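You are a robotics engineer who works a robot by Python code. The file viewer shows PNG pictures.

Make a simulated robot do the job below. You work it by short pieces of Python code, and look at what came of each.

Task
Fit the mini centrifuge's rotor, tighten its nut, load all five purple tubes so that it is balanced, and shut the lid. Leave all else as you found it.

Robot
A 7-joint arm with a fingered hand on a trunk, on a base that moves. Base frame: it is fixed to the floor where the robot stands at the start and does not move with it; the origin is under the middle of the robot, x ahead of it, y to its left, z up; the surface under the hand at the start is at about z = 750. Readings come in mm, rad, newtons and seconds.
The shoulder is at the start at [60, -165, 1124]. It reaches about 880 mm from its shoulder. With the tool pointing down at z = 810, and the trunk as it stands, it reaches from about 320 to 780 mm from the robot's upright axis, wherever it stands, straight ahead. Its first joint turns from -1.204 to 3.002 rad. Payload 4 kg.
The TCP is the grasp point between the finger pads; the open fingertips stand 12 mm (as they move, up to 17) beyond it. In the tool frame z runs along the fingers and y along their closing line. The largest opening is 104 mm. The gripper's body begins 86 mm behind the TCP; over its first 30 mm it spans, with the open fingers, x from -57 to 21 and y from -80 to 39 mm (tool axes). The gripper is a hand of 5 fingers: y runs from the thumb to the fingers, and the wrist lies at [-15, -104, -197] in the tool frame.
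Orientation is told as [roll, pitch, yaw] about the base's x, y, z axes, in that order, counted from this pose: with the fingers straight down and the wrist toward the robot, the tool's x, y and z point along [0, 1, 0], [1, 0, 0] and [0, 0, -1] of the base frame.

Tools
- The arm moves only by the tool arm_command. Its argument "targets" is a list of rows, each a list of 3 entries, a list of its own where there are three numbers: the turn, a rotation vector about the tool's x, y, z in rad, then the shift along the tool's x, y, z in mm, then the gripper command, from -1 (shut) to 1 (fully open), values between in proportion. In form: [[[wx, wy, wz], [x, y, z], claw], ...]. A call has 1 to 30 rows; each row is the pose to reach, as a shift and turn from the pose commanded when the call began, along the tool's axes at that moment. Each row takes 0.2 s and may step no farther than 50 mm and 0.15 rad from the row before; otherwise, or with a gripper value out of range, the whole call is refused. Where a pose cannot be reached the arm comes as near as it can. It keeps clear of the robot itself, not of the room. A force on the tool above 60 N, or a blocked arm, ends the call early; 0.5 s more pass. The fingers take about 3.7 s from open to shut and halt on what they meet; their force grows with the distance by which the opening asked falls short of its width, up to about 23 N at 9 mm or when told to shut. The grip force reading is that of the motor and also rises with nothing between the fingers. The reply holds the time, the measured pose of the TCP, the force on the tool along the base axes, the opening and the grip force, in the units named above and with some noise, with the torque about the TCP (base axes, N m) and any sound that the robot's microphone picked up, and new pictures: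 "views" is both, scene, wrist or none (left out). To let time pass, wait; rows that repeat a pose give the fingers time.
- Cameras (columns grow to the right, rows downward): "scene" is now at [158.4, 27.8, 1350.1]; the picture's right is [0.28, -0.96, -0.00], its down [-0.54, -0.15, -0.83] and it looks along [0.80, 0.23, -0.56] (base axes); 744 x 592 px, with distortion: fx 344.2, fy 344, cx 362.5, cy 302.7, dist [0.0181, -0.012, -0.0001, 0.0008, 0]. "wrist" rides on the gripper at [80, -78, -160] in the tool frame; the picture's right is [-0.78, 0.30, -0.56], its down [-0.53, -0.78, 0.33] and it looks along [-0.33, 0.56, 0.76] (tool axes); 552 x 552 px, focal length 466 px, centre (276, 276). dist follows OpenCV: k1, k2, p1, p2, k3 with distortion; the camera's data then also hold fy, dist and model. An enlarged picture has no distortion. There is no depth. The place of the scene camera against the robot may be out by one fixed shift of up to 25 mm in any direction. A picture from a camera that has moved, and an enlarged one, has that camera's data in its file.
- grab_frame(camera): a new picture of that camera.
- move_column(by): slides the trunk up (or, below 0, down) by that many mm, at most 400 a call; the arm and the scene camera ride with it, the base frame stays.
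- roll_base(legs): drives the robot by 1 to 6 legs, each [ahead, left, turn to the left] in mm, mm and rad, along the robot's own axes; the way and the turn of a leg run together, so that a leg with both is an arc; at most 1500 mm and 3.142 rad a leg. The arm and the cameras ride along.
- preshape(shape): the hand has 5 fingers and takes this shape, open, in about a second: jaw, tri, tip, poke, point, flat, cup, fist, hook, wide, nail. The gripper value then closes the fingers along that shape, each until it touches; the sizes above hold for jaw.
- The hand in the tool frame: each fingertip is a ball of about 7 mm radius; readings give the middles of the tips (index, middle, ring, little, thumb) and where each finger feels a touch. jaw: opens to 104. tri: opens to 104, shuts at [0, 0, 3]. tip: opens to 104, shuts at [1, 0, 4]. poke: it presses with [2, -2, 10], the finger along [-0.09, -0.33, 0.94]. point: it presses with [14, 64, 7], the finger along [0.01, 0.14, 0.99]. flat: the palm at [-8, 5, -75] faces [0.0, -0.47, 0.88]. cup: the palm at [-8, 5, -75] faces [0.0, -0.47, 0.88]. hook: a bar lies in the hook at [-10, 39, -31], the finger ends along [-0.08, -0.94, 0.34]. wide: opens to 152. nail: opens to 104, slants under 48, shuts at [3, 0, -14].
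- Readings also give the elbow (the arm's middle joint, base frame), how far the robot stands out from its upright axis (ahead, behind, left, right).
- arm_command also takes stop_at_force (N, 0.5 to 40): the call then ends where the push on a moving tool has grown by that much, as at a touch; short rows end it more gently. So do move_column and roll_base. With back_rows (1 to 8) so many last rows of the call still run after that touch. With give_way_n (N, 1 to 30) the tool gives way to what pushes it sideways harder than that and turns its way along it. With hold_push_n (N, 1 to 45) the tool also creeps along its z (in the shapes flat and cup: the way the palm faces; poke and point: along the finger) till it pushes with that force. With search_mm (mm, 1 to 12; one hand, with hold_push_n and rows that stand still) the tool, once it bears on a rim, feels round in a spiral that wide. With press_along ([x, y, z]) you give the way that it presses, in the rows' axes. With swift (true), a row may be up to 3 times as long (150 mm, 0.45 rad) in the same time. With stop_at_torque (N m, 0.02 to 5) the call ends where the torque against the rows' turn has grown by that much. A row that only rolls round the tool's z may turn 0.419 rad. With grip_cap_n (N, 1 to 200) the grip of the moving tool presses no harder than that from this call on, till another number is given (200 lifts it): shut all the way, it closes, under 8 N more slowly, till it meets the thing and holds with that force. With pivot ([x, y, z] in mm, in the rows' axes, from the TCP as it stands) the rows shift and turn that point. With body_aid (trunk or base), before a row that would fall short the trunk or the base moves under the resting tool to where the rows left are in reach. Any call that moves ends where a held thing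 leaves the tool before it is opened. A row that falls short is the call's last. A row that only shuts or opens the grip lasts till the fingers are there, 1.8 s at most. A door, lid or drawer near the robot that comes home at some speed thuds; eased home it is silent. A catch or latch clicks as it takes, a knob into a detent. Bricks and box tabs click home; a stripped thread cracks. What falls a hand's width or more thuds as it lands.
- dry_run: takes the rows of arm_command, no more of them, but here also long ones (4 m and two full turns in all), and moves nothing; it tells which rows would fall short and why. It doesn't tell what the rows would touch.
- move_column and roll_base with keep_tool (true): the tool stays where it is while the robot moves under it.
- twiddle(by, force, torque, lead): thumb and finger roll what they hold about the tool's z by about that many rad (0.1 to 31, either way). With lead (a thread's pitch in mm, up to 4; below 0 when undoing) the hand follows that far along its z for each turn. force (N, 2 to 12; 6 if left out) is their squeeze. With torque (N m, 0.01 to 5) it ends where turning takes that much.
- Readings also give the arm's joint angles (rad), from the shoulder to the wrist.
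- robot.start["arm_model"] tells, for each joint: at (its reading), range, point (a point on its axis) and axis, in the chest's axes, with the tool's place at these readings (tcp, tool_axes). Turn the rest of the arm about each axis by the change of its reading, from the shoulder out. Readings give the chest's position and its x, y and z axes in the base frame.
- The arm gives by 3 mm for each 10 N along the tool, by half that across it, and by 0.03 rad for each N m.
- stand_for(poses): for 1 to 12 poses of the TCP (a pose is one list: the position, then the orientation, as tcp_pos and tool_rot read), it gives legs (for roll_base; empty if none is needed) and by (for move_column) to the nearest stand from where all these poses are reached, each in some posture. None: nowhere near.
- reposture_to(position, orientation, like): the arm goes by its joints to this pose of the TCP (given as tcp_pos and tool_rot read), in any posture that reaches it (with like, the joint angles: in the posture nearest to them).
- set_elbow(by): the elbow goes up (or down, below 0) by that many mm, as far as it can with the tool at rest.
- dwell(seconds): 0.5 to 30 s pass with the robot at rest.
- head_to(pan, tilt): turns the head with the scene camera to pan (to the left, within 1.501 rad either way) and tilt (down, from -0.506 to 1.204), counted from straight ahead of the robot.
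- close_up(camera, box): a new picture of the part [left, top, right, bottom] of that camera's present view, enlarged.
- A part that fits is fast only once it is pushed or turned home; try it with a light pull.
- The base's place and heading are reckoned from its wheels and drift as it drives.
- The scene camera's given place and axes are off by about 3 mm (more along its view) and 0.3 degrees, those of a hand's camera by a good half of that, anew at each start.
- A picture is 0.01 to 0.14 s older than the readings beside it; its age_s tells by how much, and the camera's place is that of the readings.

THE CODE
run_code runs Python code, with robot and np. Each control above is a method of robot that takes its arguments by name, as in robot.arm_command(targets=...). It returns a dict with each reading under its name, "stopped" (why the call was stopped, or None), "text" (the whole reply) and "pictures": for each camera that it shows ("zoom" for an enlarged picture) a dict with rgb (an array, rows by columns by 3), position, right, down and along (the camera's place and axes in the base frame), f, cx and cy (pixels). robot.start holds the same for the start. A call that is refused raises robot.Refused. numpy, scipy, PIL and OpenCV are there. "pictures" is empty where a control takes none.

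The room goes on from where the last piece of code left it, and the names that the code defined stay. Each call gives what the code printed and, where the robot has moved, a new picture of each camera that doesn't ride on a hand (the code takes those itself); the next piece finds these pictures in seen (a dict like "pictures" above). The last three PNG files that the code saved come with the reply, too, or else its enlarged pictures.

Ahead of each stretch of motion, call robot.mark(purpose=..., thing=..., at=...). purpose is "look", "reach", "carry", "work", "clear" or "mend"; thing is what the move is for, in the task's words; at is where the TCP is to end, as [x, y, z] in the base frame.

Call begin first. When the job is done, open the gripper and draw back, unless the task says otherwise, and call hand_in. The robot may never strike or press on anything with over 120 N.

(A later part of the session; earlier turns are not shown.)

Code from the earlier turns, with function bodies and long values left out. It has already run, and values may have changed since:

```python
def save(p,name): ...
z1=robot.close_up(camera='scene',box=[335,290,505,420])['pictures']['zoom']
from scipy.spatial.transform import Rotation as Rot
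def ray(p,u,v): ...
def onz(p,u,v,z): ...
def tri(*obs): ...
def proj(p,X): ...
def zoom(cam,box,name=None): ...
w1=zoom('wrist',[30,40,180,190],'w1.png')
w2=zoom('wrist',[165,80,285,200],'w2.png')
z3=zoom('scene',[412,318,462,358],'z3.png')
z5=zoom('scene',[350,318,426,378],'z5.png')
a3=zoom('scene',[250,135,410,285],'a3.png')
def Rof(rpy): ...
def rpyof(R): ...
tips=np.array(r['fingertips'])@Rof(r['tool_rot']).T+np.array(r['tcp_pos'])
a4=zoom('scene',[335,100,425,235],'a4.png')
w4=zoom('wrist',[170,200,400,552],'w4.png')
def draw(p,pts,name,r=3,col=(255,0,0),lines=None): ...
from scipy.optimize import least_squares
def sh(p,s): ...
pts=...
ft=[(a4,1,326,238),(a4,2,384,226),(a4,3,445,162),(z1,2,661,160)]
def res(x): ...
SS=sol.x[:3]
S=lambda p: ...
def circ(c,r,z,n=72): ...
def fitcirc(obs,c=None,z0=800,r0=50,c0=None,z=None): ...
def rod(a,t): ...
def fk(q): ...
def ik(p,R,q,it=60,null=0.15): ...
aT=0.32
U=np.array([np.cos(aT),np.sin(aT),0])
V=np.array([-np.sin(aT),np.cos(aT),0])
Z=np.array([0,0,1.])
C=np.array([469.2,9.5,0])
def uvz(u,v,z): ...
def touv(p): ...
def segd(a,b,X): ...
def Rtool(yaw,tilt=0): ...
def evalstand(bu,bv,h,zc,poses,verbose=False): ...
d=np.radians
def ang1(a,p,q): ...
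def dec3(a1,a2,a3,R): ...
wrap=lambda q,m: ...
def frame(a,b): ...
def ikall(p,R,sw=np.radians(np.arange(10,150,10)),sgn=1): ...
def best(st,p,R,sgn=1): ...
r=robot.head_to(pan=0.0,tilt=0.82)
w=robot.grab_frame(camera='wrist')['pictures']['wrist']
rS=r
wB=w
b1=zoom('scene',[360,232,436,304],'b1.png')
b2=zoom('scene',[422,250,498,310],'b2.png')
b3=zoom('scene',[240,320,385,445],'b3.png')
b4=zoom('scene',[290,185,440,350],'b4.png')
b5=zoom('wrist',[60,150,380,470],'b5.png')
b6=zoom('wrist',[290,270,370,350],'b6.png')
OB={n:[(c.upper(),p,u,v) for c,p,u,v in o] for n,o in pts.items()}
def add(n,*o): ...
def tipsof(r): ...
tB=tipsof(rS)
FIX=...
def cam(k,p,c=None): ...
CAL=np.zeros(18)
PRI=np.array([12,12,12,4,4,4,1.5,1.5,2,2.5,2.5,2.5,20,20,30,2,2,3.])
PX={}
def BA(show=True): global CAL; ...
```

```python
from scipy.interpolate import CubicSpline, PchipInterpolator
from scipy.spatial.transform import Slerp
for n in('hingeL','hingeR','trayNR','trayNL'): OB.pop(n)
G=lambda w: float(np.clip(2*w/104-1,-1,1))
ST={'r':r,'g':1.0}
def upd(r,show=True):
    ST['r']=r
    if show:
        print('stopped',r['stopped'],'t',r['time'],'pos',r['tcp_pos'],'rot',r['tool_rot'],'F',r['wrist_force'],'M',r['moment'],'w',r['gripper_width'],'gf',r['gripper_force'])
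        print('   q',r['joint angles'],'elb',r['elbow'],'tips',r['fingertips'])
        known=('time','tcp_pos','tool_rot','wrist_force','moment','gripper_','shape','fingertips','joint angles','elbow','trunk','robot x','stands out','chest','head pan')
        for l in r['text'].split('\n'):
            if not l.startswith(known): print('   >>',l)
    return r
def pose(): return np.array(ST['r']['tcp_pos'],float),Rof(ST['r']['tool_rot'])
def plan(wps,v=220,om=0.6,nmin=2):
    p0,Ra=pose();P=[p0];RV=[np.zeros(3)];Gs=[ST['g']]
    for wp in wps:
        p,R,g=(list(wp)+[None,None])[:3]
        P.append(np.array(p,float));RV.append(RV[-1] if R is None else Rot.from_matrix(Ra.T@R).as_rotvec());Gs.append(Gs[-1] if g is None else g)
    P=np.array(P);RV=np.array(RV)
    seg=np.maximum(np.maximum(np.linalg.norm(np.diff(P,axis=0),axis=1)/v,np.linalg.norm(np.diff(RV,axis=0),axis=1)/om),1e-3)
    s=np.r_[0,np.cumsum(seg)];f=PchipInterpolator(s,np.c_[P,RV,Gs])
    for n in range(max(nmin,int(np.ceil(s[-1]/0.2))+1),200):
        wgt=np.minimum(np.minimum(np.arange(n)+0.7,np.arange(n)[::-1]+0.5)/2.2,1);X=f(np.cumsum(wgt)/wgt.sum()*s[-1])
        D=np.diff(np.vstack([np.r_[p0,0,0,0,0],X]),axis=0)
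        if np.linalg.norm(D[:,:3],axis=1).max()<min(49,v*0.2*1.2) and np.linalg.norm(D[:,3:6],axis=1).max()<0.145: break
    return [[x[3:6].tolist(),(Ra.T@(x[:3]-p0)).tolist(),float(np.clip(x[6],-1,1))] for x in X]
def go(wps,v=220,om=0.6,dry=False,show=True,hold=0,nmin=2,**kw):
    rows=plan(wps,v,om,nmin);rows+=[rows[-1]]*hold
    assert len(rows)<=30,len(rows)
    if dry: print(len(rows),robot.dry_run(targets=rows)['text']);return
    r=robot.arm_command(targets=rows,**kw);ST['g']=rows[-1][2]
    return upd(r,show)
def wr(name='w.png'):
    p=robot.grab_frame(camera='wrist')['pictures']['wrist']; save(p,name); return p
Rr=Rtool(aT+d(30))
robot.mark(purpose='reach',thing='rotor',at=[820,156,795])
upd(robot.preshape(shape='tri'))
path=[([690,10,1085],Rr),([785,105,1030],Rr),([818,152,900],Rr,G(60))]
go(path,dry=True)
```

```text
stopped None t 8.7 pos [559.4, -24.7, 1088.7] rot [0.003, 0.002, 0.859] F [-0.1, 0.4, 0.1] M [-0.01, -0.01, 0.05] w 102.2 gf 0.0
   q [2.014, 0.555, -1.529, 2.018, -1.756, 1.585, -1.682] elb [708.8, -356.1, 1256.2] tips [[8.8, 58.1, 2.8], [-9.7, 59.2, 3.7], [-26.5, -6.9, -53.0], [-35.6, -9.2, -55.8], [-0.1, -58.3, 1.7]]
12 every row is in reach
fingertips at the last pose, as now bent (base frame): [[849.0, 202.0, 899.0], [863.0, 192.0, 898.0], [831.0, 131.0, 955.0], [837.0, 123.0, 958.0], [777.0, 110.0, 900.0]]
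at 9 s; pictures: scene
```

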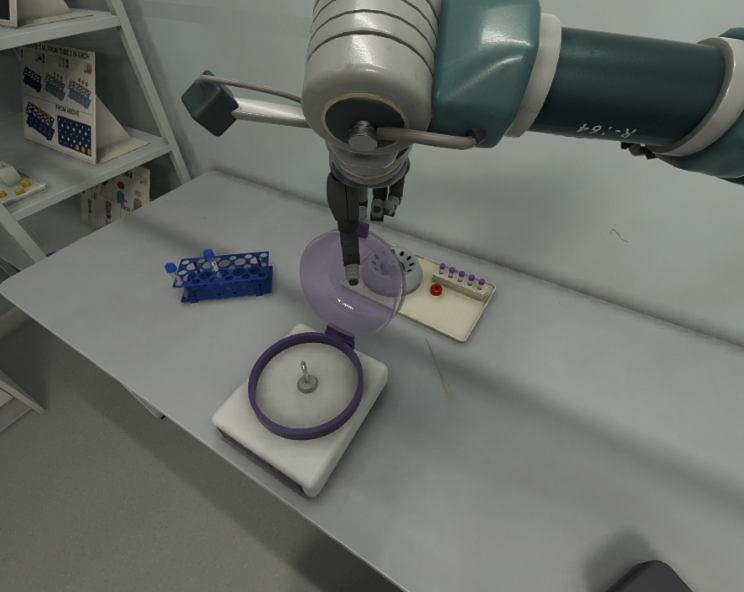

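```python
BA()
add('tabTL',('S',a3,279,56),('W',w2,125,134),('S',z1,326,80),('w',b5,358,78))
add('tabTR',('S',a3,387,38),('W',w2,400,262),('S',z1,440,77),('s',b4,385,139))
add('tabBR',('S',a3,394,97),('W',w2,330,397),('S',z1,440,136),('s',b4,376,191),('w',b5,367,205))
add('tabBL',('S',a3,285,117),('W',w2,58,275),('S',z1,326,139),('w',b5,311,109))
BA(False);print({n:PX[n].round(1) for n in PX if n.startswith('tab')})
C2=np.r_[PX['shafttop'][:2],0]
m=(PX['tabTL']+PX['tabTR'])/2-C2;aC=np.arctan2(m[1],m[0]);print(aC,np.linalg.norm(m[:2]),m[2])
Uc=np.array([np.cos(aC),np.sin(aC),0]);Vc=np.cross(Z,Uc)
def lidring(la,hu,hz,off,dep,rad):
    Ld=np.sin(la)*Uc+np.cos(la)*Z; Ln=np.cos(la)*Uc-np.sin(la)*Z;t=np.linspace(0,2*np.pi,120)[:,None]
    return C2+hu*Uc+hz*Z+off*Ld+dep*Ln+rad*(np.cos(t)*Ld+np.sin(t)*Vc)
Ls=[lidring(d(17),101,828,101,dep,rad) for dep,rad in[(0,94),(35,90),(55,75),(70,40)]]
draw(cam('s',b4),None,'b4.png',lines=Ls);draw(cam('w',b5),None,'b5.png',lines=Ls);draw(cam('S',a3),None,'a3.png',lines=Ls)
```

```text
CAL [-7.3 -6.9 11.   8.1  0.3 -0.1  4.   2.1  1.   7.7 -0.2  3.2  1.6  8.2
 -8.  -0.2 -0.1 -0.2] 
sd [4.4 2.5 4.6 4.6 2.6 2.2 1.8 2.1 2.1 3.7 2.2 2.4 1.2 1.1 3.3 1.9 1.9 1.9]
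shafttop [476.2  11.6 866.6] [1.7 1.  3.1] 0.7
flange [476.4  12.  806.1] [1.7 1.1 4. ] 1.1
hub [825.9 157.4 794.4] [3.9 2.6 5.1] 0.5
t1 [903.4  66.9 798.1] [4.9 2.  5.4] 0.3
t2 [910.3  43.3 797.6] [5.  1.8 5.4] 0.8
t5 [929.4 -27.4 797.3] [5.5 1.8 5.6] 1.0
piptip [746.7 -32.1 742.1] [3.2 1.4 5.7] 1.6
pipend [ 673.2 -158.4  744.2] [3.5 2.3 6.4] 0.5
t3 [916.6  20.  797.6] [5.1 1.7 5.4] 1.2
t4 [924.1  -3.4 796.5] [5.3 1.7 5.6] 0.9
nut [864.8  45.  764. ] [4.6 1.8 5.7] 1.1
rackTL [887.6  77.7 771.4] [4.9 2.1 5.8] 1.2
rackBL [887.   77.6 747.1] [4.9 2.2 6.1] 0.0
[-0.6 -0.9  0.6 -0.9 -0.8  0.1  0.6  0.9  0.3 -0.   1.4  0.2 -0.4  0.7]
{'tabTL': array([ 637.4,   84.8, 1034.3]), 'tabTR': array([ 645.1,   43.9, 1038.4]), 'tabBR': array([ 636.3,   40.1, 1017.9]), 'tabBL': array([ 626.8,   81.9, 1014.9])}
0.31000201165409175 171.75953763135962 1036.3390172524732
at 9 s; pictures: b4.png, b5.png, a3.png
```

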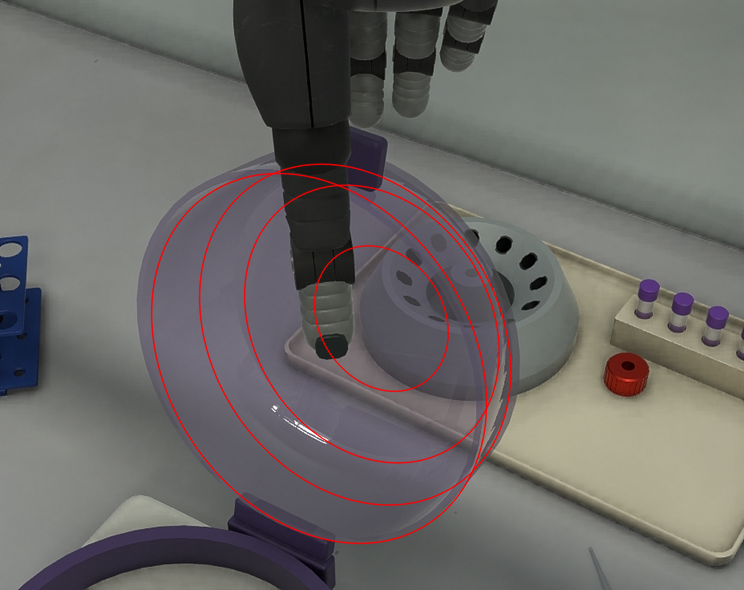

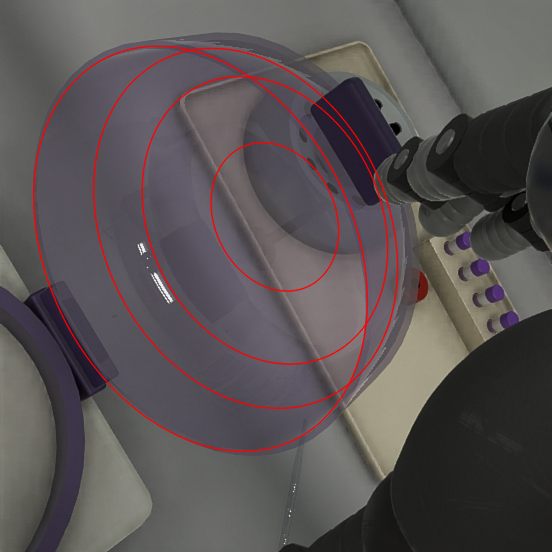

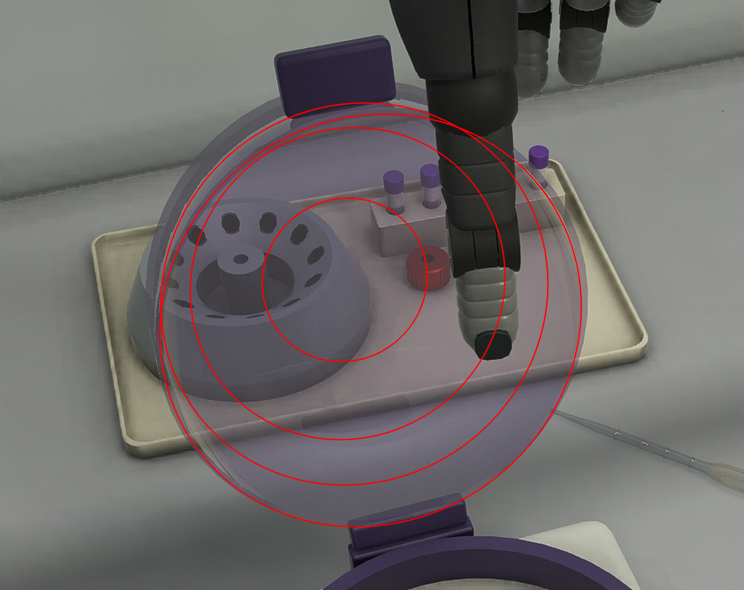

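```python
LID=np.vstack([lidring(d(17),100,828,102,dep,rad)[::3] for dep,rad in[(0,97),(22,97),(45,97),(60,75),(70,40)]]+[PX['tabTL'],PX['tabTR']])
path=[([690,10,1085],Rr),([790,108,1030],Rr),([822,155,880],Rr,G(55))]
r=go(path,hold=1)
c0=wr('c0.png')
hp=proj(cam('w',c0),PX['hub']);print(hp)
c1=zoom('wrist',[max(0,hp[0]-130),max(0,hp[1]-130),max(0,hp[0]-130)+260,max(0,hp[1]-130)+260],'c1.png')
c2=zoom('scene',[340,170,480,310],'c2.png');rC=r
```

```text
stopped None t 12.7 pos [819.4, 157.1, 882.8] rot [-0.002, -0.004, 0.842] F [-0.3, -0.6, 0.4] M [0.04, 0.01, 0.04] w 54.4 gf 0.0
   q [1.532, 0.255, -1.648, 0.782, -1.937, 0.946, -2.452] elb [678.5, -244.9, 1108.3] tips [[7.8, 33.6, 4.2], [-8.0, 34.1, 4.4], [-25.4, -6.5, -55.2], [-37.2, -8.3, -62.1], [-0.3, -36.2, 1.8]]
   >> joints allow a turn about the tool's z of: [0.698, -0.175]
[182.43962754 394.54906451]
at 13 s; pictures: scene, c0.png, c1.png, c2.png
```

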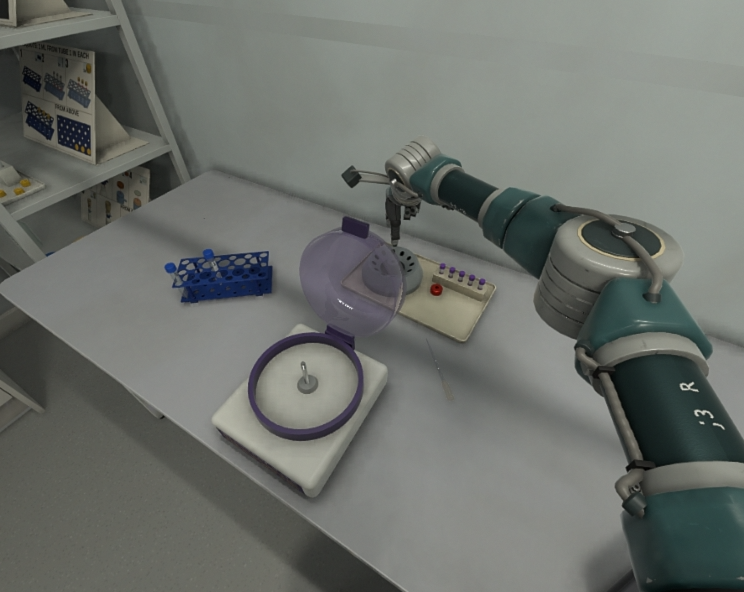

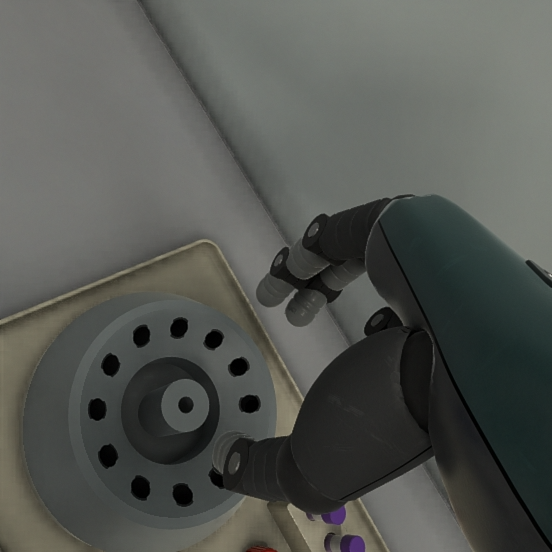

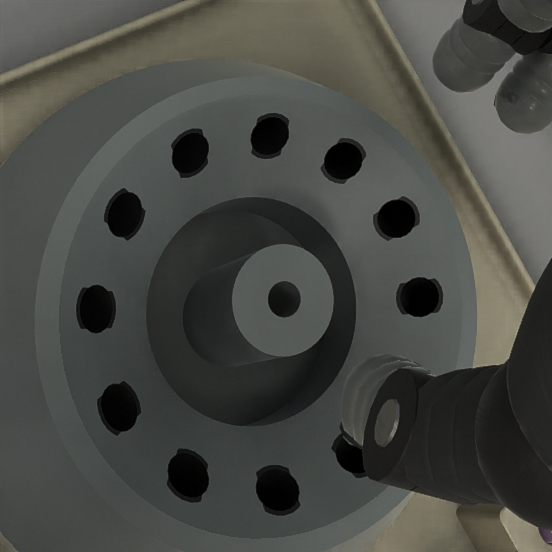

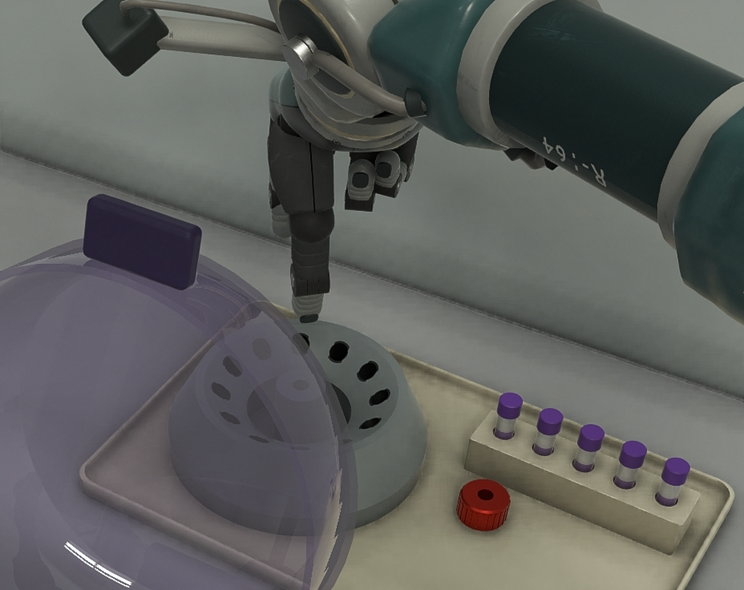

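```python
c3=zoom('wrist',[240,422,370,552],'c3.png')
c4=zoom('wrist',[240,240,340,340],'c4.png')
tC=tipsof(rC)
draw(cam('w',c4),tC,'c4.png');print(proj(c4,tC),proj(cam('w',c4),tC), c4['f'])
c5=zoom('wrist',[160,305,280,425],'c5.png')
```

```text
[[ 165.32830287  273.22374131]
 [ 312.11660596  367.95789838]
 [ 932.52848437  788.40524203]
 [1154.26669024  889.42382238]
 [ -38.36597703 1147.79604108]] [[ 124.71686159  286.11076257]
 [ 273.54440158  380.91846785]
 [ 884.55499731  805.13496605]
 [1107.63226358  906.66015187]
 [ -87.35144577 1168.94834076]] 2569.4
at 13 s; pictures: c3.png, c4.png, c5.png
```

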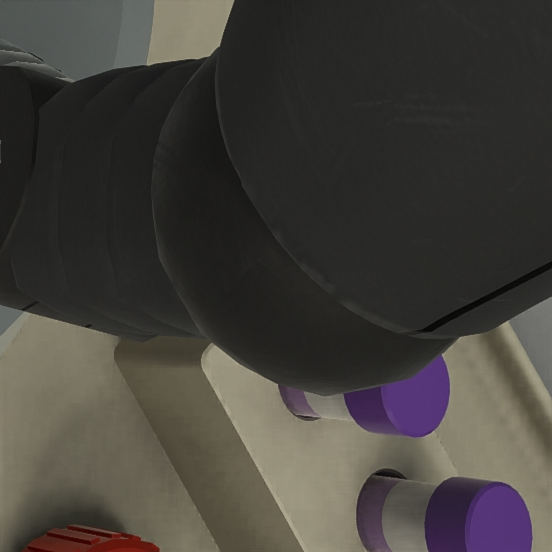

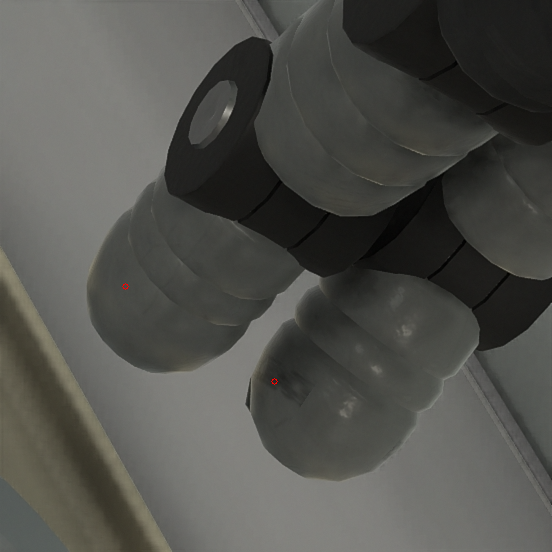

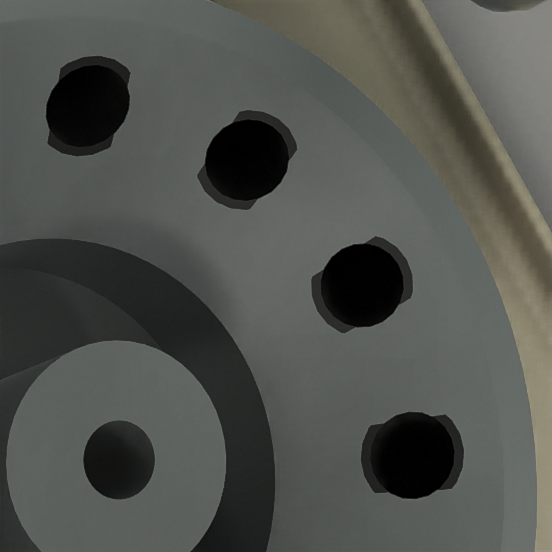

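```python
FIX+=[('w',c4,tC[0],165,294,0.7),('w',c4,tC[1],329,400,0.7)]
add('hub',('w',c1,284,299));add('t2',('w',c3,498,524));add('rackTL',('w',c3,203,355));add('rackBL',('w',c3,116,348))
# holes, numbered clockwise seen from above, h0 = far one in b1
add('h0',('s',b1,330,162),('w',c1,344,160),('S',z5,432,135),('W',w1,354,137))
add('h1',('s',b1,403,177),('w',c1,397,218),('S',z5,499,174),('W',w1,415,183))
add('h2',('s',b1,460,214),('w',c1,420,297),('S',z5,530,229),('W',w1,451,242))
add('h3',('s',b1,482,264),('S',z5,515,288),('W',w1,455,299))
add('h4',('s',b1,465,315),('S',z5,454,333),('W',w1,425,342))
add('h5',('s',b1,408,351),('w',c1,278,490),('S',z5,364,350),('W',w1,365,357))
add('h6',('s',b1,328,363),('w',c1,188,475),('S',z5,271,333),('W',w1,290,340))
add('h7',('s',b1,249,346),('w',c1,119,407),('S',z5,204,288))
add('h8',('s',b1,193,305),('w',c1,96,309),('S',z5,180,229),('W',w1,181,227))
add('h9',('s',b1,175,253),('w',c1,125,214),('S',z5,202,173),('W',w1,181,164))
add('h10',('s',b1,198,205),('w',c1,190,153),('S',z5,263,134),('W',w1,219,125))
add('h11',('s',b1,255,171),('w',c1,270,135),('S',z5,346,121),('W',w1,283,115))
for n in('tabTL','tabTR','tabBL','tabBR'): OB.pop(n)
BA()
```

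```text
CAL [ 9.1 -5.6  2.9  3.7  2.1  1.2 -1.1 -0.4 10.9  4.4  6.2  3.3  3.4  6.2
  3.9  0.2  0.4 -1.5] 
sd [3.  2.5 2.8 3.1 2.3 2.  0.7 0.7 2.6 2.1 1.7 2.2 0.8 1.1 3.2 1.9 1.9 1.5]
shafttop [481.3  11.8 871.9] [1.7 1.  2.3] 4.4
flange [481.6  11.7 812.9] [1.8 1.  2.9] 3.6
hub [821.9 154.1 798.3] [2.2 0.9 2.8] 3.8
t1 [898.7  67.4 800.7] [2.6 1.1 3. ] 0.8
t2 [905.6  44.7 799.4] [1.7 1.1 2.4] 2.3
t5 [925.  -24.1 799.5] [2.9 1.3 3.3] 1.1
piptip [744.  -29.5 748.8] [2.2 1.1 3.2] 2.8
pipend [ 676.3 -154.7  748.9] [3.2 1.7 4.3] 1.3
t3 [911.5  21.6 800.4] [2.8 1.2 3.2] 1.7
t4 [919.2  -1.  798.9] [2.9 1.2 3.4] 0.9
nut [859.5  45.5 769. ] [2.7 1.1 3.2] 0.7
rackTL [880.6  77.2 776.9] [1.7 1.  2.5] 1.2
rackBL [881.6  77.  752.5] [1.8 1.  2.7] 0.4
h0 [844.  172.7 803.7] [5.1 4.7 6.8] 34.2
h1 [860.  157.7 796.6] [27.5 24.8 31.3] 33.7
h2 [884.1 137.8 760.4] [35.9  7.1 56.5] 20.5
h3 [844.4 113.7 779.4] [2.9 1.3 4. ] 20.6
h4 [841.5 114.6 755.8] [3.  1.4 4.3] 24.2
h5 [811.9 111.4 782.3] [1.9 1.  3.1] 41.9
h6 [792.4 123.8 790.5] [2.7 2.2 3.6] 50.6
h7 [777.5 142.5 805.5] [2.  0.8 5.7] 45.5
h8 [770.5 162.8 830.3] [1.7 0.9 3.3] 34.6
h9 [778.9 179.1 833.9] [2.8 1.4 7.4] 28.6
h10 [796.9 188.4 829. ] [2.1 0.9 3.3] 22.2
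h11 [817.7 183.7 822.1] [3.8 3.4 6.1] 28.3
[-1.7 -0.3  0.3 -0.3 -0.6  0.2  0.7  2.6  0.4 -0.2  2.1 -0.1  0.9 -0.2
 -0.3  0.  -1.4 -0.7]
at 13 s; pictures: none, as the robot has not moved
```

```python
ho=[o for n in list(OB) if n[0]=='h' and n!='hub' for o in OB.pop(n)]
CAL[:]=0;BA(False)
az=[]
for k,p,u,v in ho:
    X=onz(cam(k,p),u,v,PX['hub'][2]-9)-PX['hub'];az.append(np.degrees(np.arctan2(X[1],X[0])))
az=np.array(az);ph=np.degrees(np.angle(np.exp(1j*np.radians(az*12)).mean()))/12;print(ph,((az-ph+15)%30-15).round(0))
for o,a in zip(ho,az): add('h%d'%(int(round((a-ph)/30))%12),o)
BA()
Hh=np.array([PX['h%d'%i] for i in range(12)]);print(Hh.mean(0),np.linalg.norm(Hh[:,:2]-Hh.mean(0)[:2],axis=1).round(1))
```

```text
-14.837221059524667 [ 1. -2.  3. -0.  3. -1.  3.  1.  3. -0.  3.  2.  3.  2.  3.  2. -0.  2.
  1.  3. -2.  1. -1.  2. -3. -1. -2.  2. -3. -2.  1. -3. -3. -2. -1. -2.
 -4. -1. -2. -0. -3. -0. -2.  2. -2.]
CAL [ 3.1 -3.7  6.6  2.9  6.6  4.2 -1.2 -3.   4.3 -5.1  7.9  4.   4.   6.6
 -5.5 -0.6  0.3 -1.2] 
sd [2.5 2.6 2.7 3.  2.3 2.2 0.9 0.7 2.3 1.7 1.9 2.  0.7 1.1 2.8 2.  1.9 1.5]
shafttop [479.   12.2 869.8] [1.5 1.1 2.2] 4.0
flange [478.8  12.1 810.6] [1.6 1.1 2.6] 3.3
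hub [821.8 151.9 797.8] [1.7 0.8 2.4] 1.2
t1 [897.4  62.7 801.3] [2.5 1.  2.9] 1.1
t2 [905.3  40.1 799.4] [1.6 0.9 2.3] 2.0
t5 [922.5 -29.8 800.8] [2.9 1.2 3.2] 1.5
piptip [742.7 -33.4 747.7] [2.3 1.1 3.2] 2.7
pipend [ 671.2 -157.8  749.1] [3.1 1.7 4.2] 0.7
t3 [910.2  16.7 801.4] [2.7 1.1 3.1] 1.8
t4 [917.5  -6.1 800.2] [2.9 1.1 3.3] 1.9
nut [859.2  41.4 768.6] [2.8 1.  3.2] 1.4
rackTL [880.3  73.3 776.4] [1.7 0.9 2.4] 2.4
rackBL [880.9  73.  751.8] [1.7 0.9 2.6] 0.2
h2 [853.3 183.4 791.7] [1.9 0.8 2.7] 0.5
h0 [864.9 140.3 791.6] [1.9 0.8 2.6] 0.2
h1 [864.7 163.4 791.8] [2.  0.8 2.7] 0.3
h11 [853.1 120.2 791.6] [2.4 1.  2.9] 0.2
h10 [834.2 108.8 790.6] [2.2 1.  2.8] 0.3
h9 [810.6 108.6 790.9] [1.5 0.8 2.3] 0.3
h8 [790.5 120.3 790.8] [1.5 0.8 2.3] 0.5
h7 [778.9 140.4 790.5] [1.5 0.8 2.3] 0.5
h6 [778.8 163.4 790.5] [1.5 0.8 2.4] 0.9
h5 [790.3 183.6 791. ] [1.6 0.8 2.4] 0.9
h4 [809.8 194.9 791.9] [1.7 0.8 2.6] 0.7
h3 [833.  194.9 791.9] [1.8 0.9 2.7] 0.6
[-1.7 -0.3  0.  -0.4 -1.   0.2  0.5  1.8  0.7 -0.6  2.1 -0.5  0.7 -0.3
 -0.6  0.6 -2.2 -0.7]
[821.85624711 151.85740336 791.23691803] [44.6 44.4 44.6 44.5 44.7 44.7 44.6 44.4 44.5 44.7 44.7 44.5]
at 13 s; pictures: none, as the robot has not moved
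```

```python
def cam(k,p,c=None):
    c=CAL if c is None else c
    q=dict(p);M=np.stack([p['right'],p['down'],p['along']],1);pos=np.array(p['position'],float)
    if k in'sS':
        pos=pos+(c[0:3] if k=='s' else np.r_[c[18:20],c[2]])+M@c[15:18];M=M@Rot.from_rotvec(c[3:6]/1000).as_matrix();q['f']=p['f']*(1+c[20]/1000)
    else:
        pos=pos+M@c[6:9];M=M@Rot.from_rotvec(c[9:12]/1000).as_matrix();q['f']=p['f']*(1+c[21]/1000)
    if k in'SW':
        Rz=rod(Z,c[14]/1000);pos=Rz@(pos-C)+C+[c[12],c[13],0];M=Rz@M
    q['position']=pos;q['right'],q['down'],q['along']=M.T;return q
NC=22
CAL=np.zeros(NC);PRI=np.array([12,12,12,4,4,4,1.5,1.5,2.5,3,3,3,20,20,30,2,2,3.,12,12,5,5])
def BA(show=True):
    global CAL
    nm=[n for n in OB if len(OB[n])>1]
    def f(x):
        c=x[:NC];out=list(c/PRI);cache={}
        def g(k,p):
            if id(p) not in cache: cache[id(p)]=cam(k,p,c)
            return cache[id(p)]
        for i,n in enumerate(nm):
            X=x[NC+3*i:NC+3+3*i]
            for k,p,u,v in OB[n]: out+=list((proj(g(k,p),X)-[u,v])/np.hypot(1.2,p['f']*0.001))
        for k,p,X,u,v,wt in FIX: out+=list((proj(g(k,p),X)-[u,v])/p['f']*400*wt)
        return np.array(out)
    x0=np.concatenate([CAL]+[tri(*[(cam(k,p),u,v) for k,p,u,v in OB[n]])[0] for n in nm])
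    s=least_squares(f,x0);CAL=s.x[:NC];sd=np.sqrt(np.diag(np.linalg.inv(s.jac.T@s.jac)));j=NC
    if show: print('cost',s.cost,'CAL',CAL.round(1),'\nsd',sd[:NC].round(1))
    for i,n in enumerate(nm):
        PX[n]=s.x[NC+3*i:NC+3+3*i];m=2*len(OB[n])
        if show: print(n,PX[n].round(1),sd[NC+3*i:NC+3+3*i].round(1),np.abs(s.fun[j:j+m]).max().round(1))
        j+=m
    if show: print(s.fun[j:].round(1))
FIX=[f[:5]+((0.25,) if f[0]=='w' else (0.6,)) for f in FIX]
BA()
H=PX['hub'][:2];c1c=cam('w',c1);b1c=cam('s',b1);z5c=cam('S',z5)
def O(p,*q): return [(p,*x) for x in q]
print('hub',fitcirc(O(c1c,(232,299),(334,299),(284,244),(284,356)),c=H,z=PX['hub'][2]))
print('bore',fitcirc(O(c1c,(268,299),(301,299),(284,281),(284,318)),c=H,z=PX['hub'][2]))
print('top outer',fitcirc(O(c1c,(35,315),(477,310),(255,76))+O(b1c,(124,240),(536,245),(330,382),(330,113))+O(z5c,(121,210),(587,218),(356,371)),c=H))
print('top inner',fitcirc(O(c1c,(60,315),(462,310),(255,95),(255,538))+O(b1c,(138,240),(522,245),(330,371),(330,124))+O(z5c,(136,210),(572,218),(356,359)),c=H))
print('recess top',fitcirc(O(c1c,(147,312),(356,310),(252,197),(252,426))+O(b1c,(226,288),(428,290),(328,355))+O(z5c,(470,265),(356,341)),c=H))
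print('hub foot',[(z,np.linalg.norm(onz(c1c,183,320,z)[:2]-H).round(1)) for z in(755,760,765,770,775)])
print('base',fitcirc(O(b1c,(325,534),(78,385),(571,400))+O(z5c,(366,549),(66,355)),c=H,z0=755))
print('base top',fitcirc(O(b1c,(325,501),(74,330),(577,340))+O(z5c,(366,508),(64,310),(642,318))+O(c1c,(195,58)),c=H,z0=765))
c5c=cam('w',c5)
print('hole dia',np.linalg.norm(onz(c5c,412,412,791)-onz(c5c,412,498,791)))
```

```text
cost 14.554488036631058 CAL [10.6  5.2  1.5  2.   5.3  2.1 -0.8 -1.8  1.9 -2.6  3.7 -1.3  7.1  0.4
 -0.3 -0.1  0.9 -3.   9.3  1.4 -1.7 -0.7] 
sd [2.3 2.4 2.6 2.4 1.8 1.5 0.9 0.9 1.8 1.3 1.1 1.9 1.  1.3 2.7 1.8 1.8 2.1
 2.5 2.2 2.7 3.8]
shafttop [478.7   8.5 877.1] [1.4 0.9 1.8] 0.5
flange [478.3   8.5 819.3] [1.4 0.9 2. ] 0.5
hub [819.6 150.7 800. ] [1.5 0.9 1.9] 0.2
t1 [895.2  63.  803.5] [2.2 1.  2.3] 0.2
t2 [902.5  40.4 802.4] [1.4 1.  1.7] 0.5
t5 [920.1 -28.5 803.6] [2.3 1.1 2.4] 0.1
piptip [739.  -33.9 754. ] [1.9 1.  2.6] 0.9
pipend [ 667.7 -154.6  759.1] [2.9 1.5 3.7] 1.1
t3 [907.5  17.5 803.5] [2.2 1.  2.4] 0.4
t4 [914.4  -5.4 803. ] [2.3 1.1 2.5] 0.3
nut [856.2  41.7 771.3] [2.3 1.1 2.6] 0.3
rackTL [877.7  73.1 779.3] [1.4 0.9 1.8] 0.9
rackBL [878.4  72.7 754.8] [1.5 0.9 2. ] 0.3
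h2 [851.1 182.4 793.3] [1.7 1.  2.3] 0.2
h0 [862.7 139.4 793.6] [1.6 0.9 2.1] 0.3
h1 [862.6 162.6 793.5] [1.7 0.9 2.2] 0.4
h11 [851.  119.5 793.8] [2.2 1.  2.4] 0.2
h10 [831.9 107.9 793.2] [2.1 1.  2.4] 0.2
h9 [808.6 107.5 793.5] [1.3 0.8 1.8] 0.2
h8 [788.5 119.  793.3] [1.3 0.8 1.8] 0.2
h7 [776.9 138.9 793. ] [1.3 0.8 1.8] 0.2
h6 [776.6 161.8 793.1] [1.3 0.9 1.9] 0.6
h5 [788.  182.  793.2] [1.4 0.9 2. ] 0.3
h4 [807.5 193.4 793.9] [1.5 0.9 2.1] 0.5
h3 [830.7 193.8 793.6] [1.6 1.  2.2] 0.2
[-1.2  0.1  0.1  0.1 -0.4  0.3 -0.   1.4  0.1 -0.6  1.1 -0.6  0.4 -0.6
  0.  -0.2 -0.6 -0.6]
hub (array([819.6, 150.7]), np.float64(13.9), np.float64(800.0), np.float64(0.25))
bore (array([819.6, 150.7]), np.float64(4.5), np.float64(800.0), np.float64(0.25))
top outer (array([819.6, 150.7]), np.float64(59.4), np.float64(800.0), np.float64(1.16))
top inner (array([819.6, 150.7]), np.float64(54.8), np.float64(799.7), np.float64(1.01))
recess top (array([819.6, 150.7]), np.float64(29.6), np.float64(782.6), np.float64(0.41))
hub foot [(755, np.float64(10.6)), (760, np.float64(12.3)), (765, np.float64(14.1)), (770, np.float64(15.8)), (775, np.float64(17.5))]
base (array([819.6, 150.7]), np.float64(74.7), np.float64(755.8), np.float64(1.02))
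base top (array([819.6, 150.7]), np.float64(74.5), np.float64(769.1), np.float64(0.46))
hole dia 11.096142806959943
at 13 s; pictures: none, as the robot has not moved
```

```python
robot.mark(purpose='reach',thing='rotor',at=[819.8,151,793.5])
r=go([([819.8,151,830],Rr,G(39)),([819.8,151,812],Rr,G(39))],v=120)
d1=zoom('wrist',[130,240,370,480],'d1.png')
draw(cam('w',d1),tipsof(r),'d1.png',lines=[circ(H,14,800),circ(H,4.5,800),circ(H,29.6,782.6)])
```

```text
stopped None t 14.0 pos [823.7, 153.1, 811.8] rot [0.001, 0.002, 0.842] F [0.8, -0.1, -0.1] M [0.01, -0.02, 0.01] w 37.4 gf 0.1
   q [1.424, 0.232, -1.672, 0.71, -1.967, 0.831, -2.45] elb [671.6, -240.0, 1072.7] tips [[7.6, 24.3, 3.3], [-8.9, 26.4, 4.0], [-24.7, -7.4, -56.0], [-37.2, -8.3, -62.1], [0.2, -25.0, 2.6]]
   >> joints allow a turn about the tool's z of: [0.698, -0.175]
at 14 s; pictures: scene, d1.png
```

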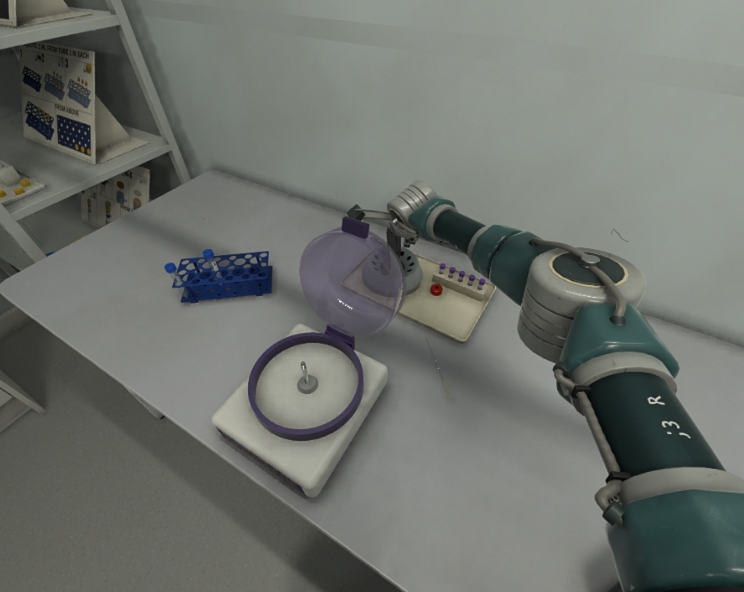

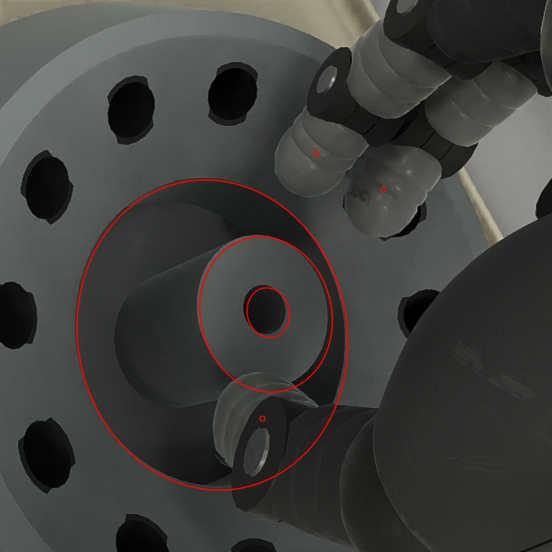

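```python
g=robot.grab_frame(camera='wrist');print(g.keys(),g['text']);print(r['text'])
wc=robot.start['pictures']
CAMR=Rof(rC['tool_rot']).T@np.stack([c0['right'],c0['down'],c0['along']],1);print(CAMR.T, Rof(rC['tool_rot']).T@(c0['position']-rC['tcp_pos']))
for rr,pp in((robot.start,w1),(rS,wB),(r,d1)):
    Rt=Rof(rr['tool_rot']);print((Rt.T@np.stack([pp['right'],pp['down'],pp['along']],1)).T.round(4).tolist(),Rt.T@(pp['position']-rr['tcp_pos']))
for i in range(4):
    p=robot.grab_frame(camera='wrist')['pictures']['wrist'];print(p['position'],p['along'])
print(d1['position'])
```

```text
dict_keys(['stopped', 'text', 'taken', 'pictures']) taken
time: 14.0
tcp_pos: [823.7, 153.1, 811.8]
tool_rot: [0.001, 0.002, 0.842]
wrist_force: [0.8, -0.1, -0.1]
moment: [0.01, -0.02, 0.01]
gripper_width: 37.4
gripper_force: 0.1
shape: tri
fingertips: [[7.6, 24.3, 3.3], [-8.9, 26.4, 4.0], [-24.7, -7.4, -56.0], [-37.2, -8.3, -62.1], [0.2, -25.0, 2.6]]
joint angles: [1.424, 0.232, -1.672, 0.71, -1.967, 0.831, -2.45]
elbow: [671.6, -240.0, 1072.7]
joints allow a turn about the tool's z of: [0.698, -0.175]
trunk travel left (down, up): [-619.0, 291.0]
robot x, y, heading: [249.7, -388.8, 0.862]
stands out: [849.0, 240.0, 240.0, 294.0]
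chest position: [252.0, -387.6, 1123.3]
chest axes: [[0.6525, 0.7577, -0.0038], [-0.7577, 0.6526, 0.0017], [0.0038, 0.0017, 1.0]]
head pan, tilt: [0.002, 0.822]
[[-0.77564871  0.29851399 -0.55606022]
 [-0.53601525 -0.77680342  0.33066812]
 [-0.33326909  0.55456596  0.76249242]] [  79.19355567  -77.71974682 -160.0708646 ]
[[-0.7774, 0.2953, -0.5553], [-0.5335, -0.7773, 0.3334], [-0.3333, 0.5554, 0.7619]] [  79.7  -77.5 -160.4]
[[-0.777, 0.2967, -0.5553], [-0.5352, -0.7758, 0.3341], [-0.3317, 0.5568, 0.7615]] [  82.32994754  -76.60676238 -161.50084735]
[[-0.7748, 0.2962, -0.5585], [-0.5363, -0.7758, 0.3324], [-0.3348, 0.5571, 0.76]] [  79.40515264  -78.97340508 -157.96304322]
[712.2 147.2 970. ] [ 0.6192  0.192  -0.7614]
[712.2 147.2 970. ] [ 0.6192  0.192  -0.7614]
[712.2 147.2 970. ] [ 0.6192  0.192  -0.7614]
[712.2 147.2 970. ] [ 0.6192  0.192  -0.7614]
[712.2 147.2 970. ]
at 14 s; pictures: none, as the robot has not moved
```

```python
import time
CAMR=Rot.from_matrix(np.array([[-0.7774, 0.2953, -0.5553], [-0.5335, -0.7773, 0.3334], [-0.3333, 0.5554, 0.7619]]).T).as_matrix();CAMP=np.array([79.7,-77.7,-160.3])
def tcpof(p):
    R=Rot.from_matrix(np.stack([p['right'],p['down'],p['along']],1)).as_matrix()@CAMR.T
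    return np.array(p['position'])-R@CAMP,R
def pose():
    return tcpof(robot.grab_frame(camera='wrist')['pictures']['wrist'])
def live():
    p,R=pose();print('live',p.round(1),rpyof(R).round(4));return p,R
live()
print(onz(cam('w',d1),265,310,800))
add('hub',('w',d1,265,310))
r=go([([819.8,151.3,806],Rr,G(38)),([819.8,151.3,793],Rr,G(38))],v=30,stop_at_force=6)
time.sleep(0.3);live()
d2=zoom('wrist',[130,200,370,440],'d2.png')
draw(cam('w',d2),tipsof(r),'d2.png',lines=[circ(H,14,800),circ(H,4.5,800),circ(H,29.6,782.6)])
```

```text
live [823.6 152.  809.8] [-2.600e-03  7.000e-04  8.441e-01]
[819.112455   151.25681251 800.        ]
stopped None t 15.4 pos [817.5, 149.7, 796.4] rot [0.001, 0.0, 0.842] F [0.4, 0.8, 0.9] M [-0.03, 0.05, -0.01] w 38.6 gf 0.1
   q [1.403, 0.232, -1.686, 0.724, -1.991, 0.812, -2.414] elb [668.7, -239.5, 1068.7] tips [[8.9, 25.7, 3.9], [-8.9, 26.4, 4.0], [-24.7, -7.4, -56.0], [-37.2, -8.3, -62.1], [0.0, -27.1, 3.2]]
   >> touch: [-, -, -, -, [4.2, -30.7, 11.7]]
   >> joints allow a turn about the tool's z of: [0.698, -0.175]
live [817.3 150.9 795.3] [-8.000e-04 -1.400e-03  8.445e-01]
at 15 s; pictures: scene, d2.png
```

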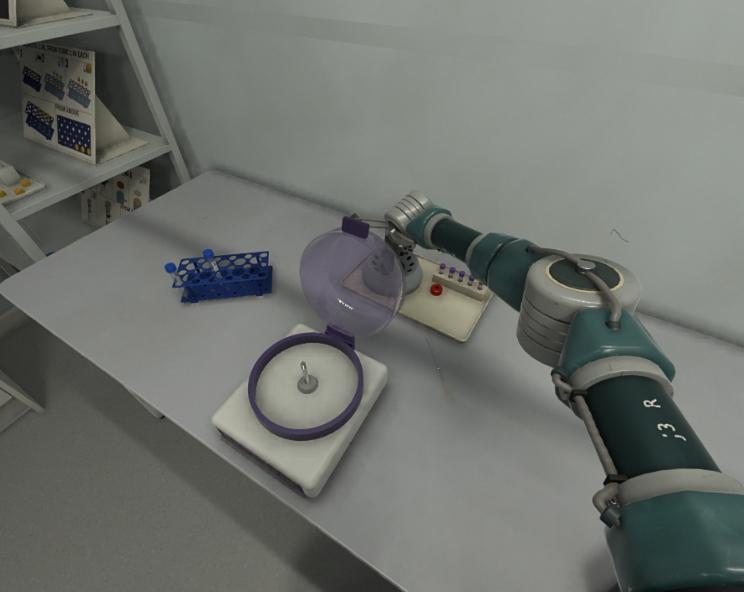

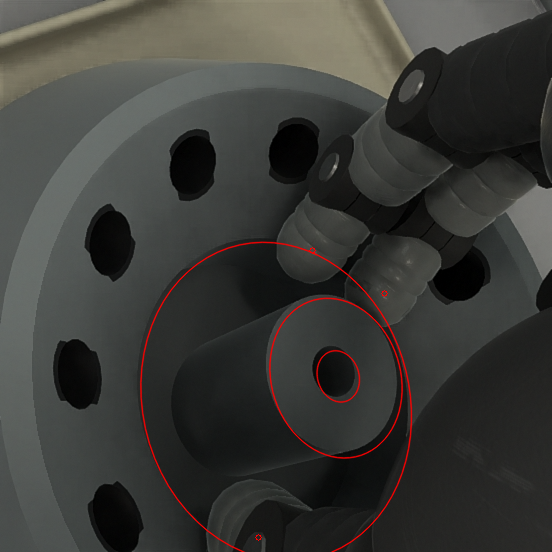

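```python
def rel(dp,g=None,n=1,rv=None,**kw):
    p,R=pose();g=ST['g'] if g is None else g;rv=np.zeros(3) if rv is None else R.T@np.array(rv,float)
    rows=[[(rv*(i+1)/n).tolist(),(R.T@np.array(dp,float)*(i+1)/n).tolist(),g] for i in range(n)]
    rows+=[rows[-1]]*kw.pop('hold',0);show=kw.pop('show',True)
    r=robot.arm_command(targets=rows,**kw);ST['g']=g;return upd(r,show)
p,R=pose();s=(R.T@np.array([1.2,0.4,-1.5])).tolist()
r=upd(robot.arm_command(targets=[[[0,0,0],[s[0],s[1],0],G(32)],[[0,0,0],s,G(30)],[[0,0,0],s,-1],[[0,0,0],s,-1]]));ST['g']=-1
live()
d3=zoom('wrist',[130,200,370,440],'d3.png')
```

```text
stopped None t 17.4 pos [817.2, 150.6, 793.2] rot [0.001, -0.001, 0.846] F [-0.4, 0.7, 0.8] M [0.03, -0.03, 0.05] w 20.8 gf 22.4
   q [1.401, 0.232, -1.686, 0.723, -1.991, 0.808, -2.417] elb [671.0, -240.1, 1064.9] tips [[7.9, 17.3, 3.0], [-9.0, 18.1, 4.6], [-24.6, -6.2, -62.3], [-34.9, -7.0, -66.4], [0.8, -16.3, 1.2]]
   >> mean force: [-0.79, 0.44, 0.23]
   >> touch: [[6.6, 13.5, 2.8], [-7.9, 14.1, 3.5], -, -, [-1.9, -10.3, 3.0]]
   >> joints allow a turn about the tool's z of: [0.698, -0.175]
live [816.6 150.9 794.2] [-1.600e-03  3.000e-04  8.463e-01]
at 17 s; pictures: scene, d3.png
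```

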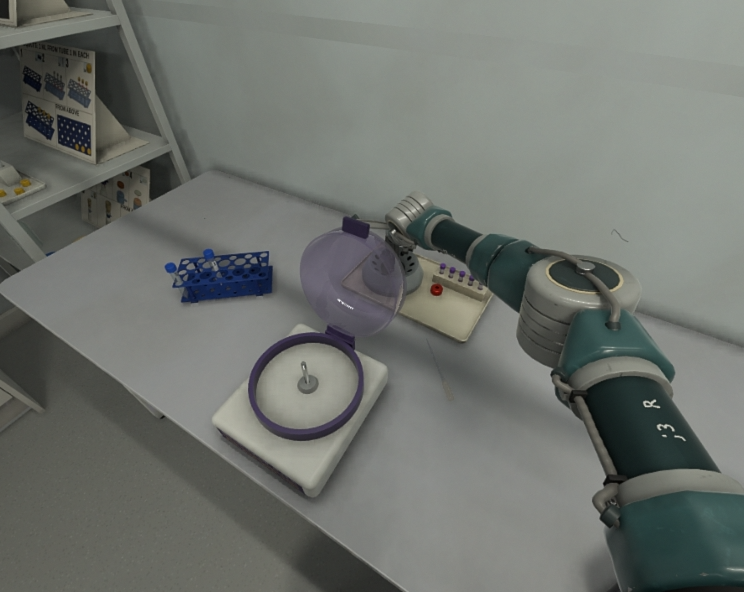

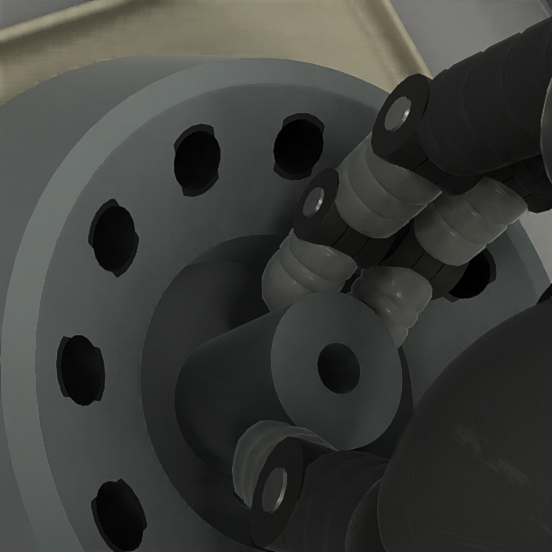

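```python
Cn=np.array([478.5,8.5,0]);C2=Cn
def uvz(u,v,z): return Cn+u*U+v*V+z*Z
def touv(p): d_=np.array(p)-Cn; return np.stack([d_@U,d_@V,d_@Z],-1)
LID=np.vstack([lidring(d(17),100,836,101,dep,rad)[::3] for dep,rad in[(0,97),(22,97),(45,97),(60,75),(70,40)]]+[uvz(168,v,1043) for v in(-22,0,22)])
HAND=[([0,0,0],25),([0,30,-40],25),([-15,20,-70],35),([0,-40,-50],22),([-15,-20,-100],50),([-15,-60,-145],45),([-15,-104,-197],55),([80,-78,-160],25)]
def check(wps,extra=[],**kw):
    p0,Ra=pose();out=[]
    for rv,s,g in plan(wps,**kw):
        p=p0+Ra@np.array(s);R=Ra@Rot.from_rotvec(rv).as_matrix()
        out.append(min(np.linalg.norm(LID-(p+R@np.array(c,float)),axis=1).min()-rad for c,rad in HAND+extra))
    print('lid clearance',np.round(out))
robot.mark(purpose='carry',thing='rotor',at=[478.5,8.5,858])
r=go([([818,150,865],Rr)],v=90)
d4=zoom('wrist',[130,200,370,440],'d4.png')
Rp=Rtool(aT+d(47))
path=[(uvz(330,-110,915),Rtool(aT+d(28))),(uvz(220,-215,935),Rtool(aT+d(28))),(uvz(70,-205,940),Rtool(aT+d(32))),(uvz(0,-110,940),Rtool(aT+d(40))),(uvz(0,0,935),Rp)]
check(path,[([0,0,25],76)],v=190);go(path,v=190,dry=True)
```

```text
stopped None t 18.9 pos [820.9, 150.9, 862.2] rot [0.008, 0.006, 0.843] F [-0.6, 0.6, -4.1] M [0.03, 0.02, 0.0] w 19.7 gf 23.1
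   q [1.504, 0.279, -1.658, 0.81, -1.946, 0.918, -2.431] elb [679.8, -247.4, 1096.8] tips [[8.9, 17.3, 3.1], [-8.3, 17.7, 4.3], [-25.0, -4.9, -63.8], [-37.9, -5.0, -71.3], [0.8, -16.3, 1.2]]
   >> touch: [[6.1, 13.3, 3.1], [-6.8, 14.2, 4.0], -, -, [-0.3, -11.1, 1.7]]
   >> joints allow a turn about the tool's z of: [0.698, -0.349]
lid clearance [41. 36. 37. 47. 64. 65. 57. 52. 48. 45. 42. 44. 45. 43. 44. 47. 50. 49.
 47.]
19 would fall short: row 13, 14 (row 13: joint 4 at its end (1 is at the shoulder); short by 28.0 mm and 0.017 rad; another posture of the arm reaches the last pose; with body_aid the robot looks for a place from which the rows are in reach)
fingertips at the last pose, as now bent (base frame): [[477.0, 27.0, 932.0], [493.0, 21.0, 931.0], [498.0, -8.0, 999.0], [509.0, -13.0, 1005.0], [471.0, -7.0, 932.0]]
at 19 s; pictures: scene, d4.png
```

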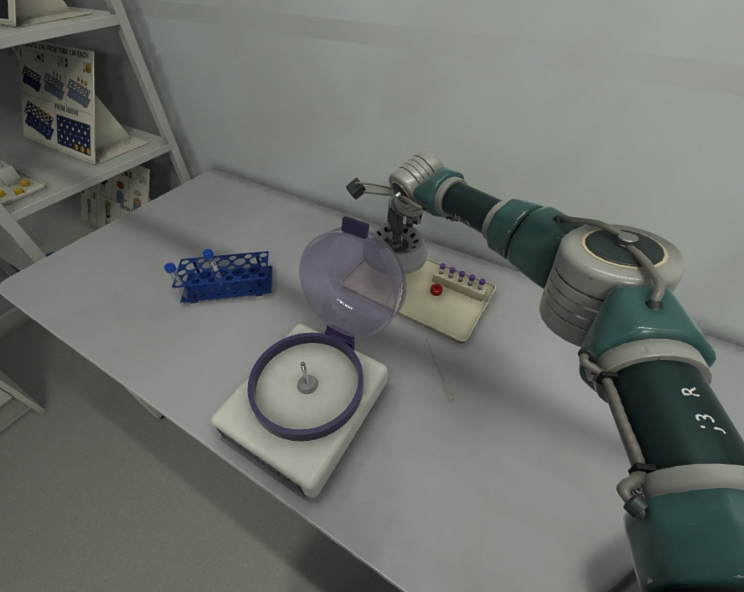

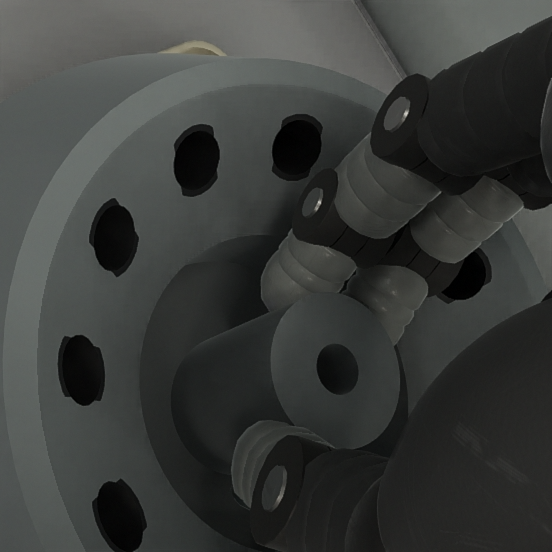

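```python
Rp=Rtool(aT+d(17))
path=[(uvz(330,-100,915),Rtool(aT+d(24))),(uvz(220,-205,955),Rtool(aT+d(15))),(uvz(90,-195,975),Rtool(aT+d(8))),(uvz(22,-110,965),Rtool(aT+d(10))),(uvz(0,0,935),Rp)]
check(path,[([0,0,25],76)],v=180)
t=robot.dry_run(targets=plan(path,v=180))['text'];print(t)
if t.startswith('every'):
    r=go(path,v=180,hold=1);time.sleep(0.4);live()
    e1=zoom('wrist',[60,160,420,520],'e1.png')
    e2=zoom('scene',[230,270,380,420],'e2.png')
```

```text
lid clearance [41. 35. 34. 42. 53. 61. 53. 45. 41. 36. 33. 29. 30. 26. 25. 31. 41. 49.
 49. 47.]
every row is in reach
fingertips at the last pose, as now bent (base frame): [[486.0, 25.0, 932.0], [497.0, 11.0, 931.0], [488.0, -16.0, 999.0], [495.0, -26.0, 1005.0], [465.0, -2.0, 932.0]]
stopped None t 23.9 pos [480.2, 5.9, 934.6] rot [0.0, -0.005, 0.617] F [0.1, 0.3, -5.0] M [0.0, 0.02, 0.01] w 19.9 gf 22.7
   q [1.827, 0.209, -1.77, 2.032, -1.986, 1.642, -1.07] elb [663.9, -238.2, 1205.6] tips [[8.8, 17.7, 4.0], [-8.3, 17.7, 4.3], [-25.0, -4.9, -63.8], [-37.9, -5.0, -71.3], [0.8, -16.3, 1.2]]
   >> touch: [[5.4, 12.8, 3.4], [-7.1, 14.7, 3.2], -, -, [-1.1, -11.5, 2.1]]
   >> joints allow a turn about the tool's z of: [4.887, -1.396]
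live [479.6   5.9 934.6] [-0.0016 -0.0049  0.6187]
at 24 s; pictures: scene, e1.png, e2.png
```

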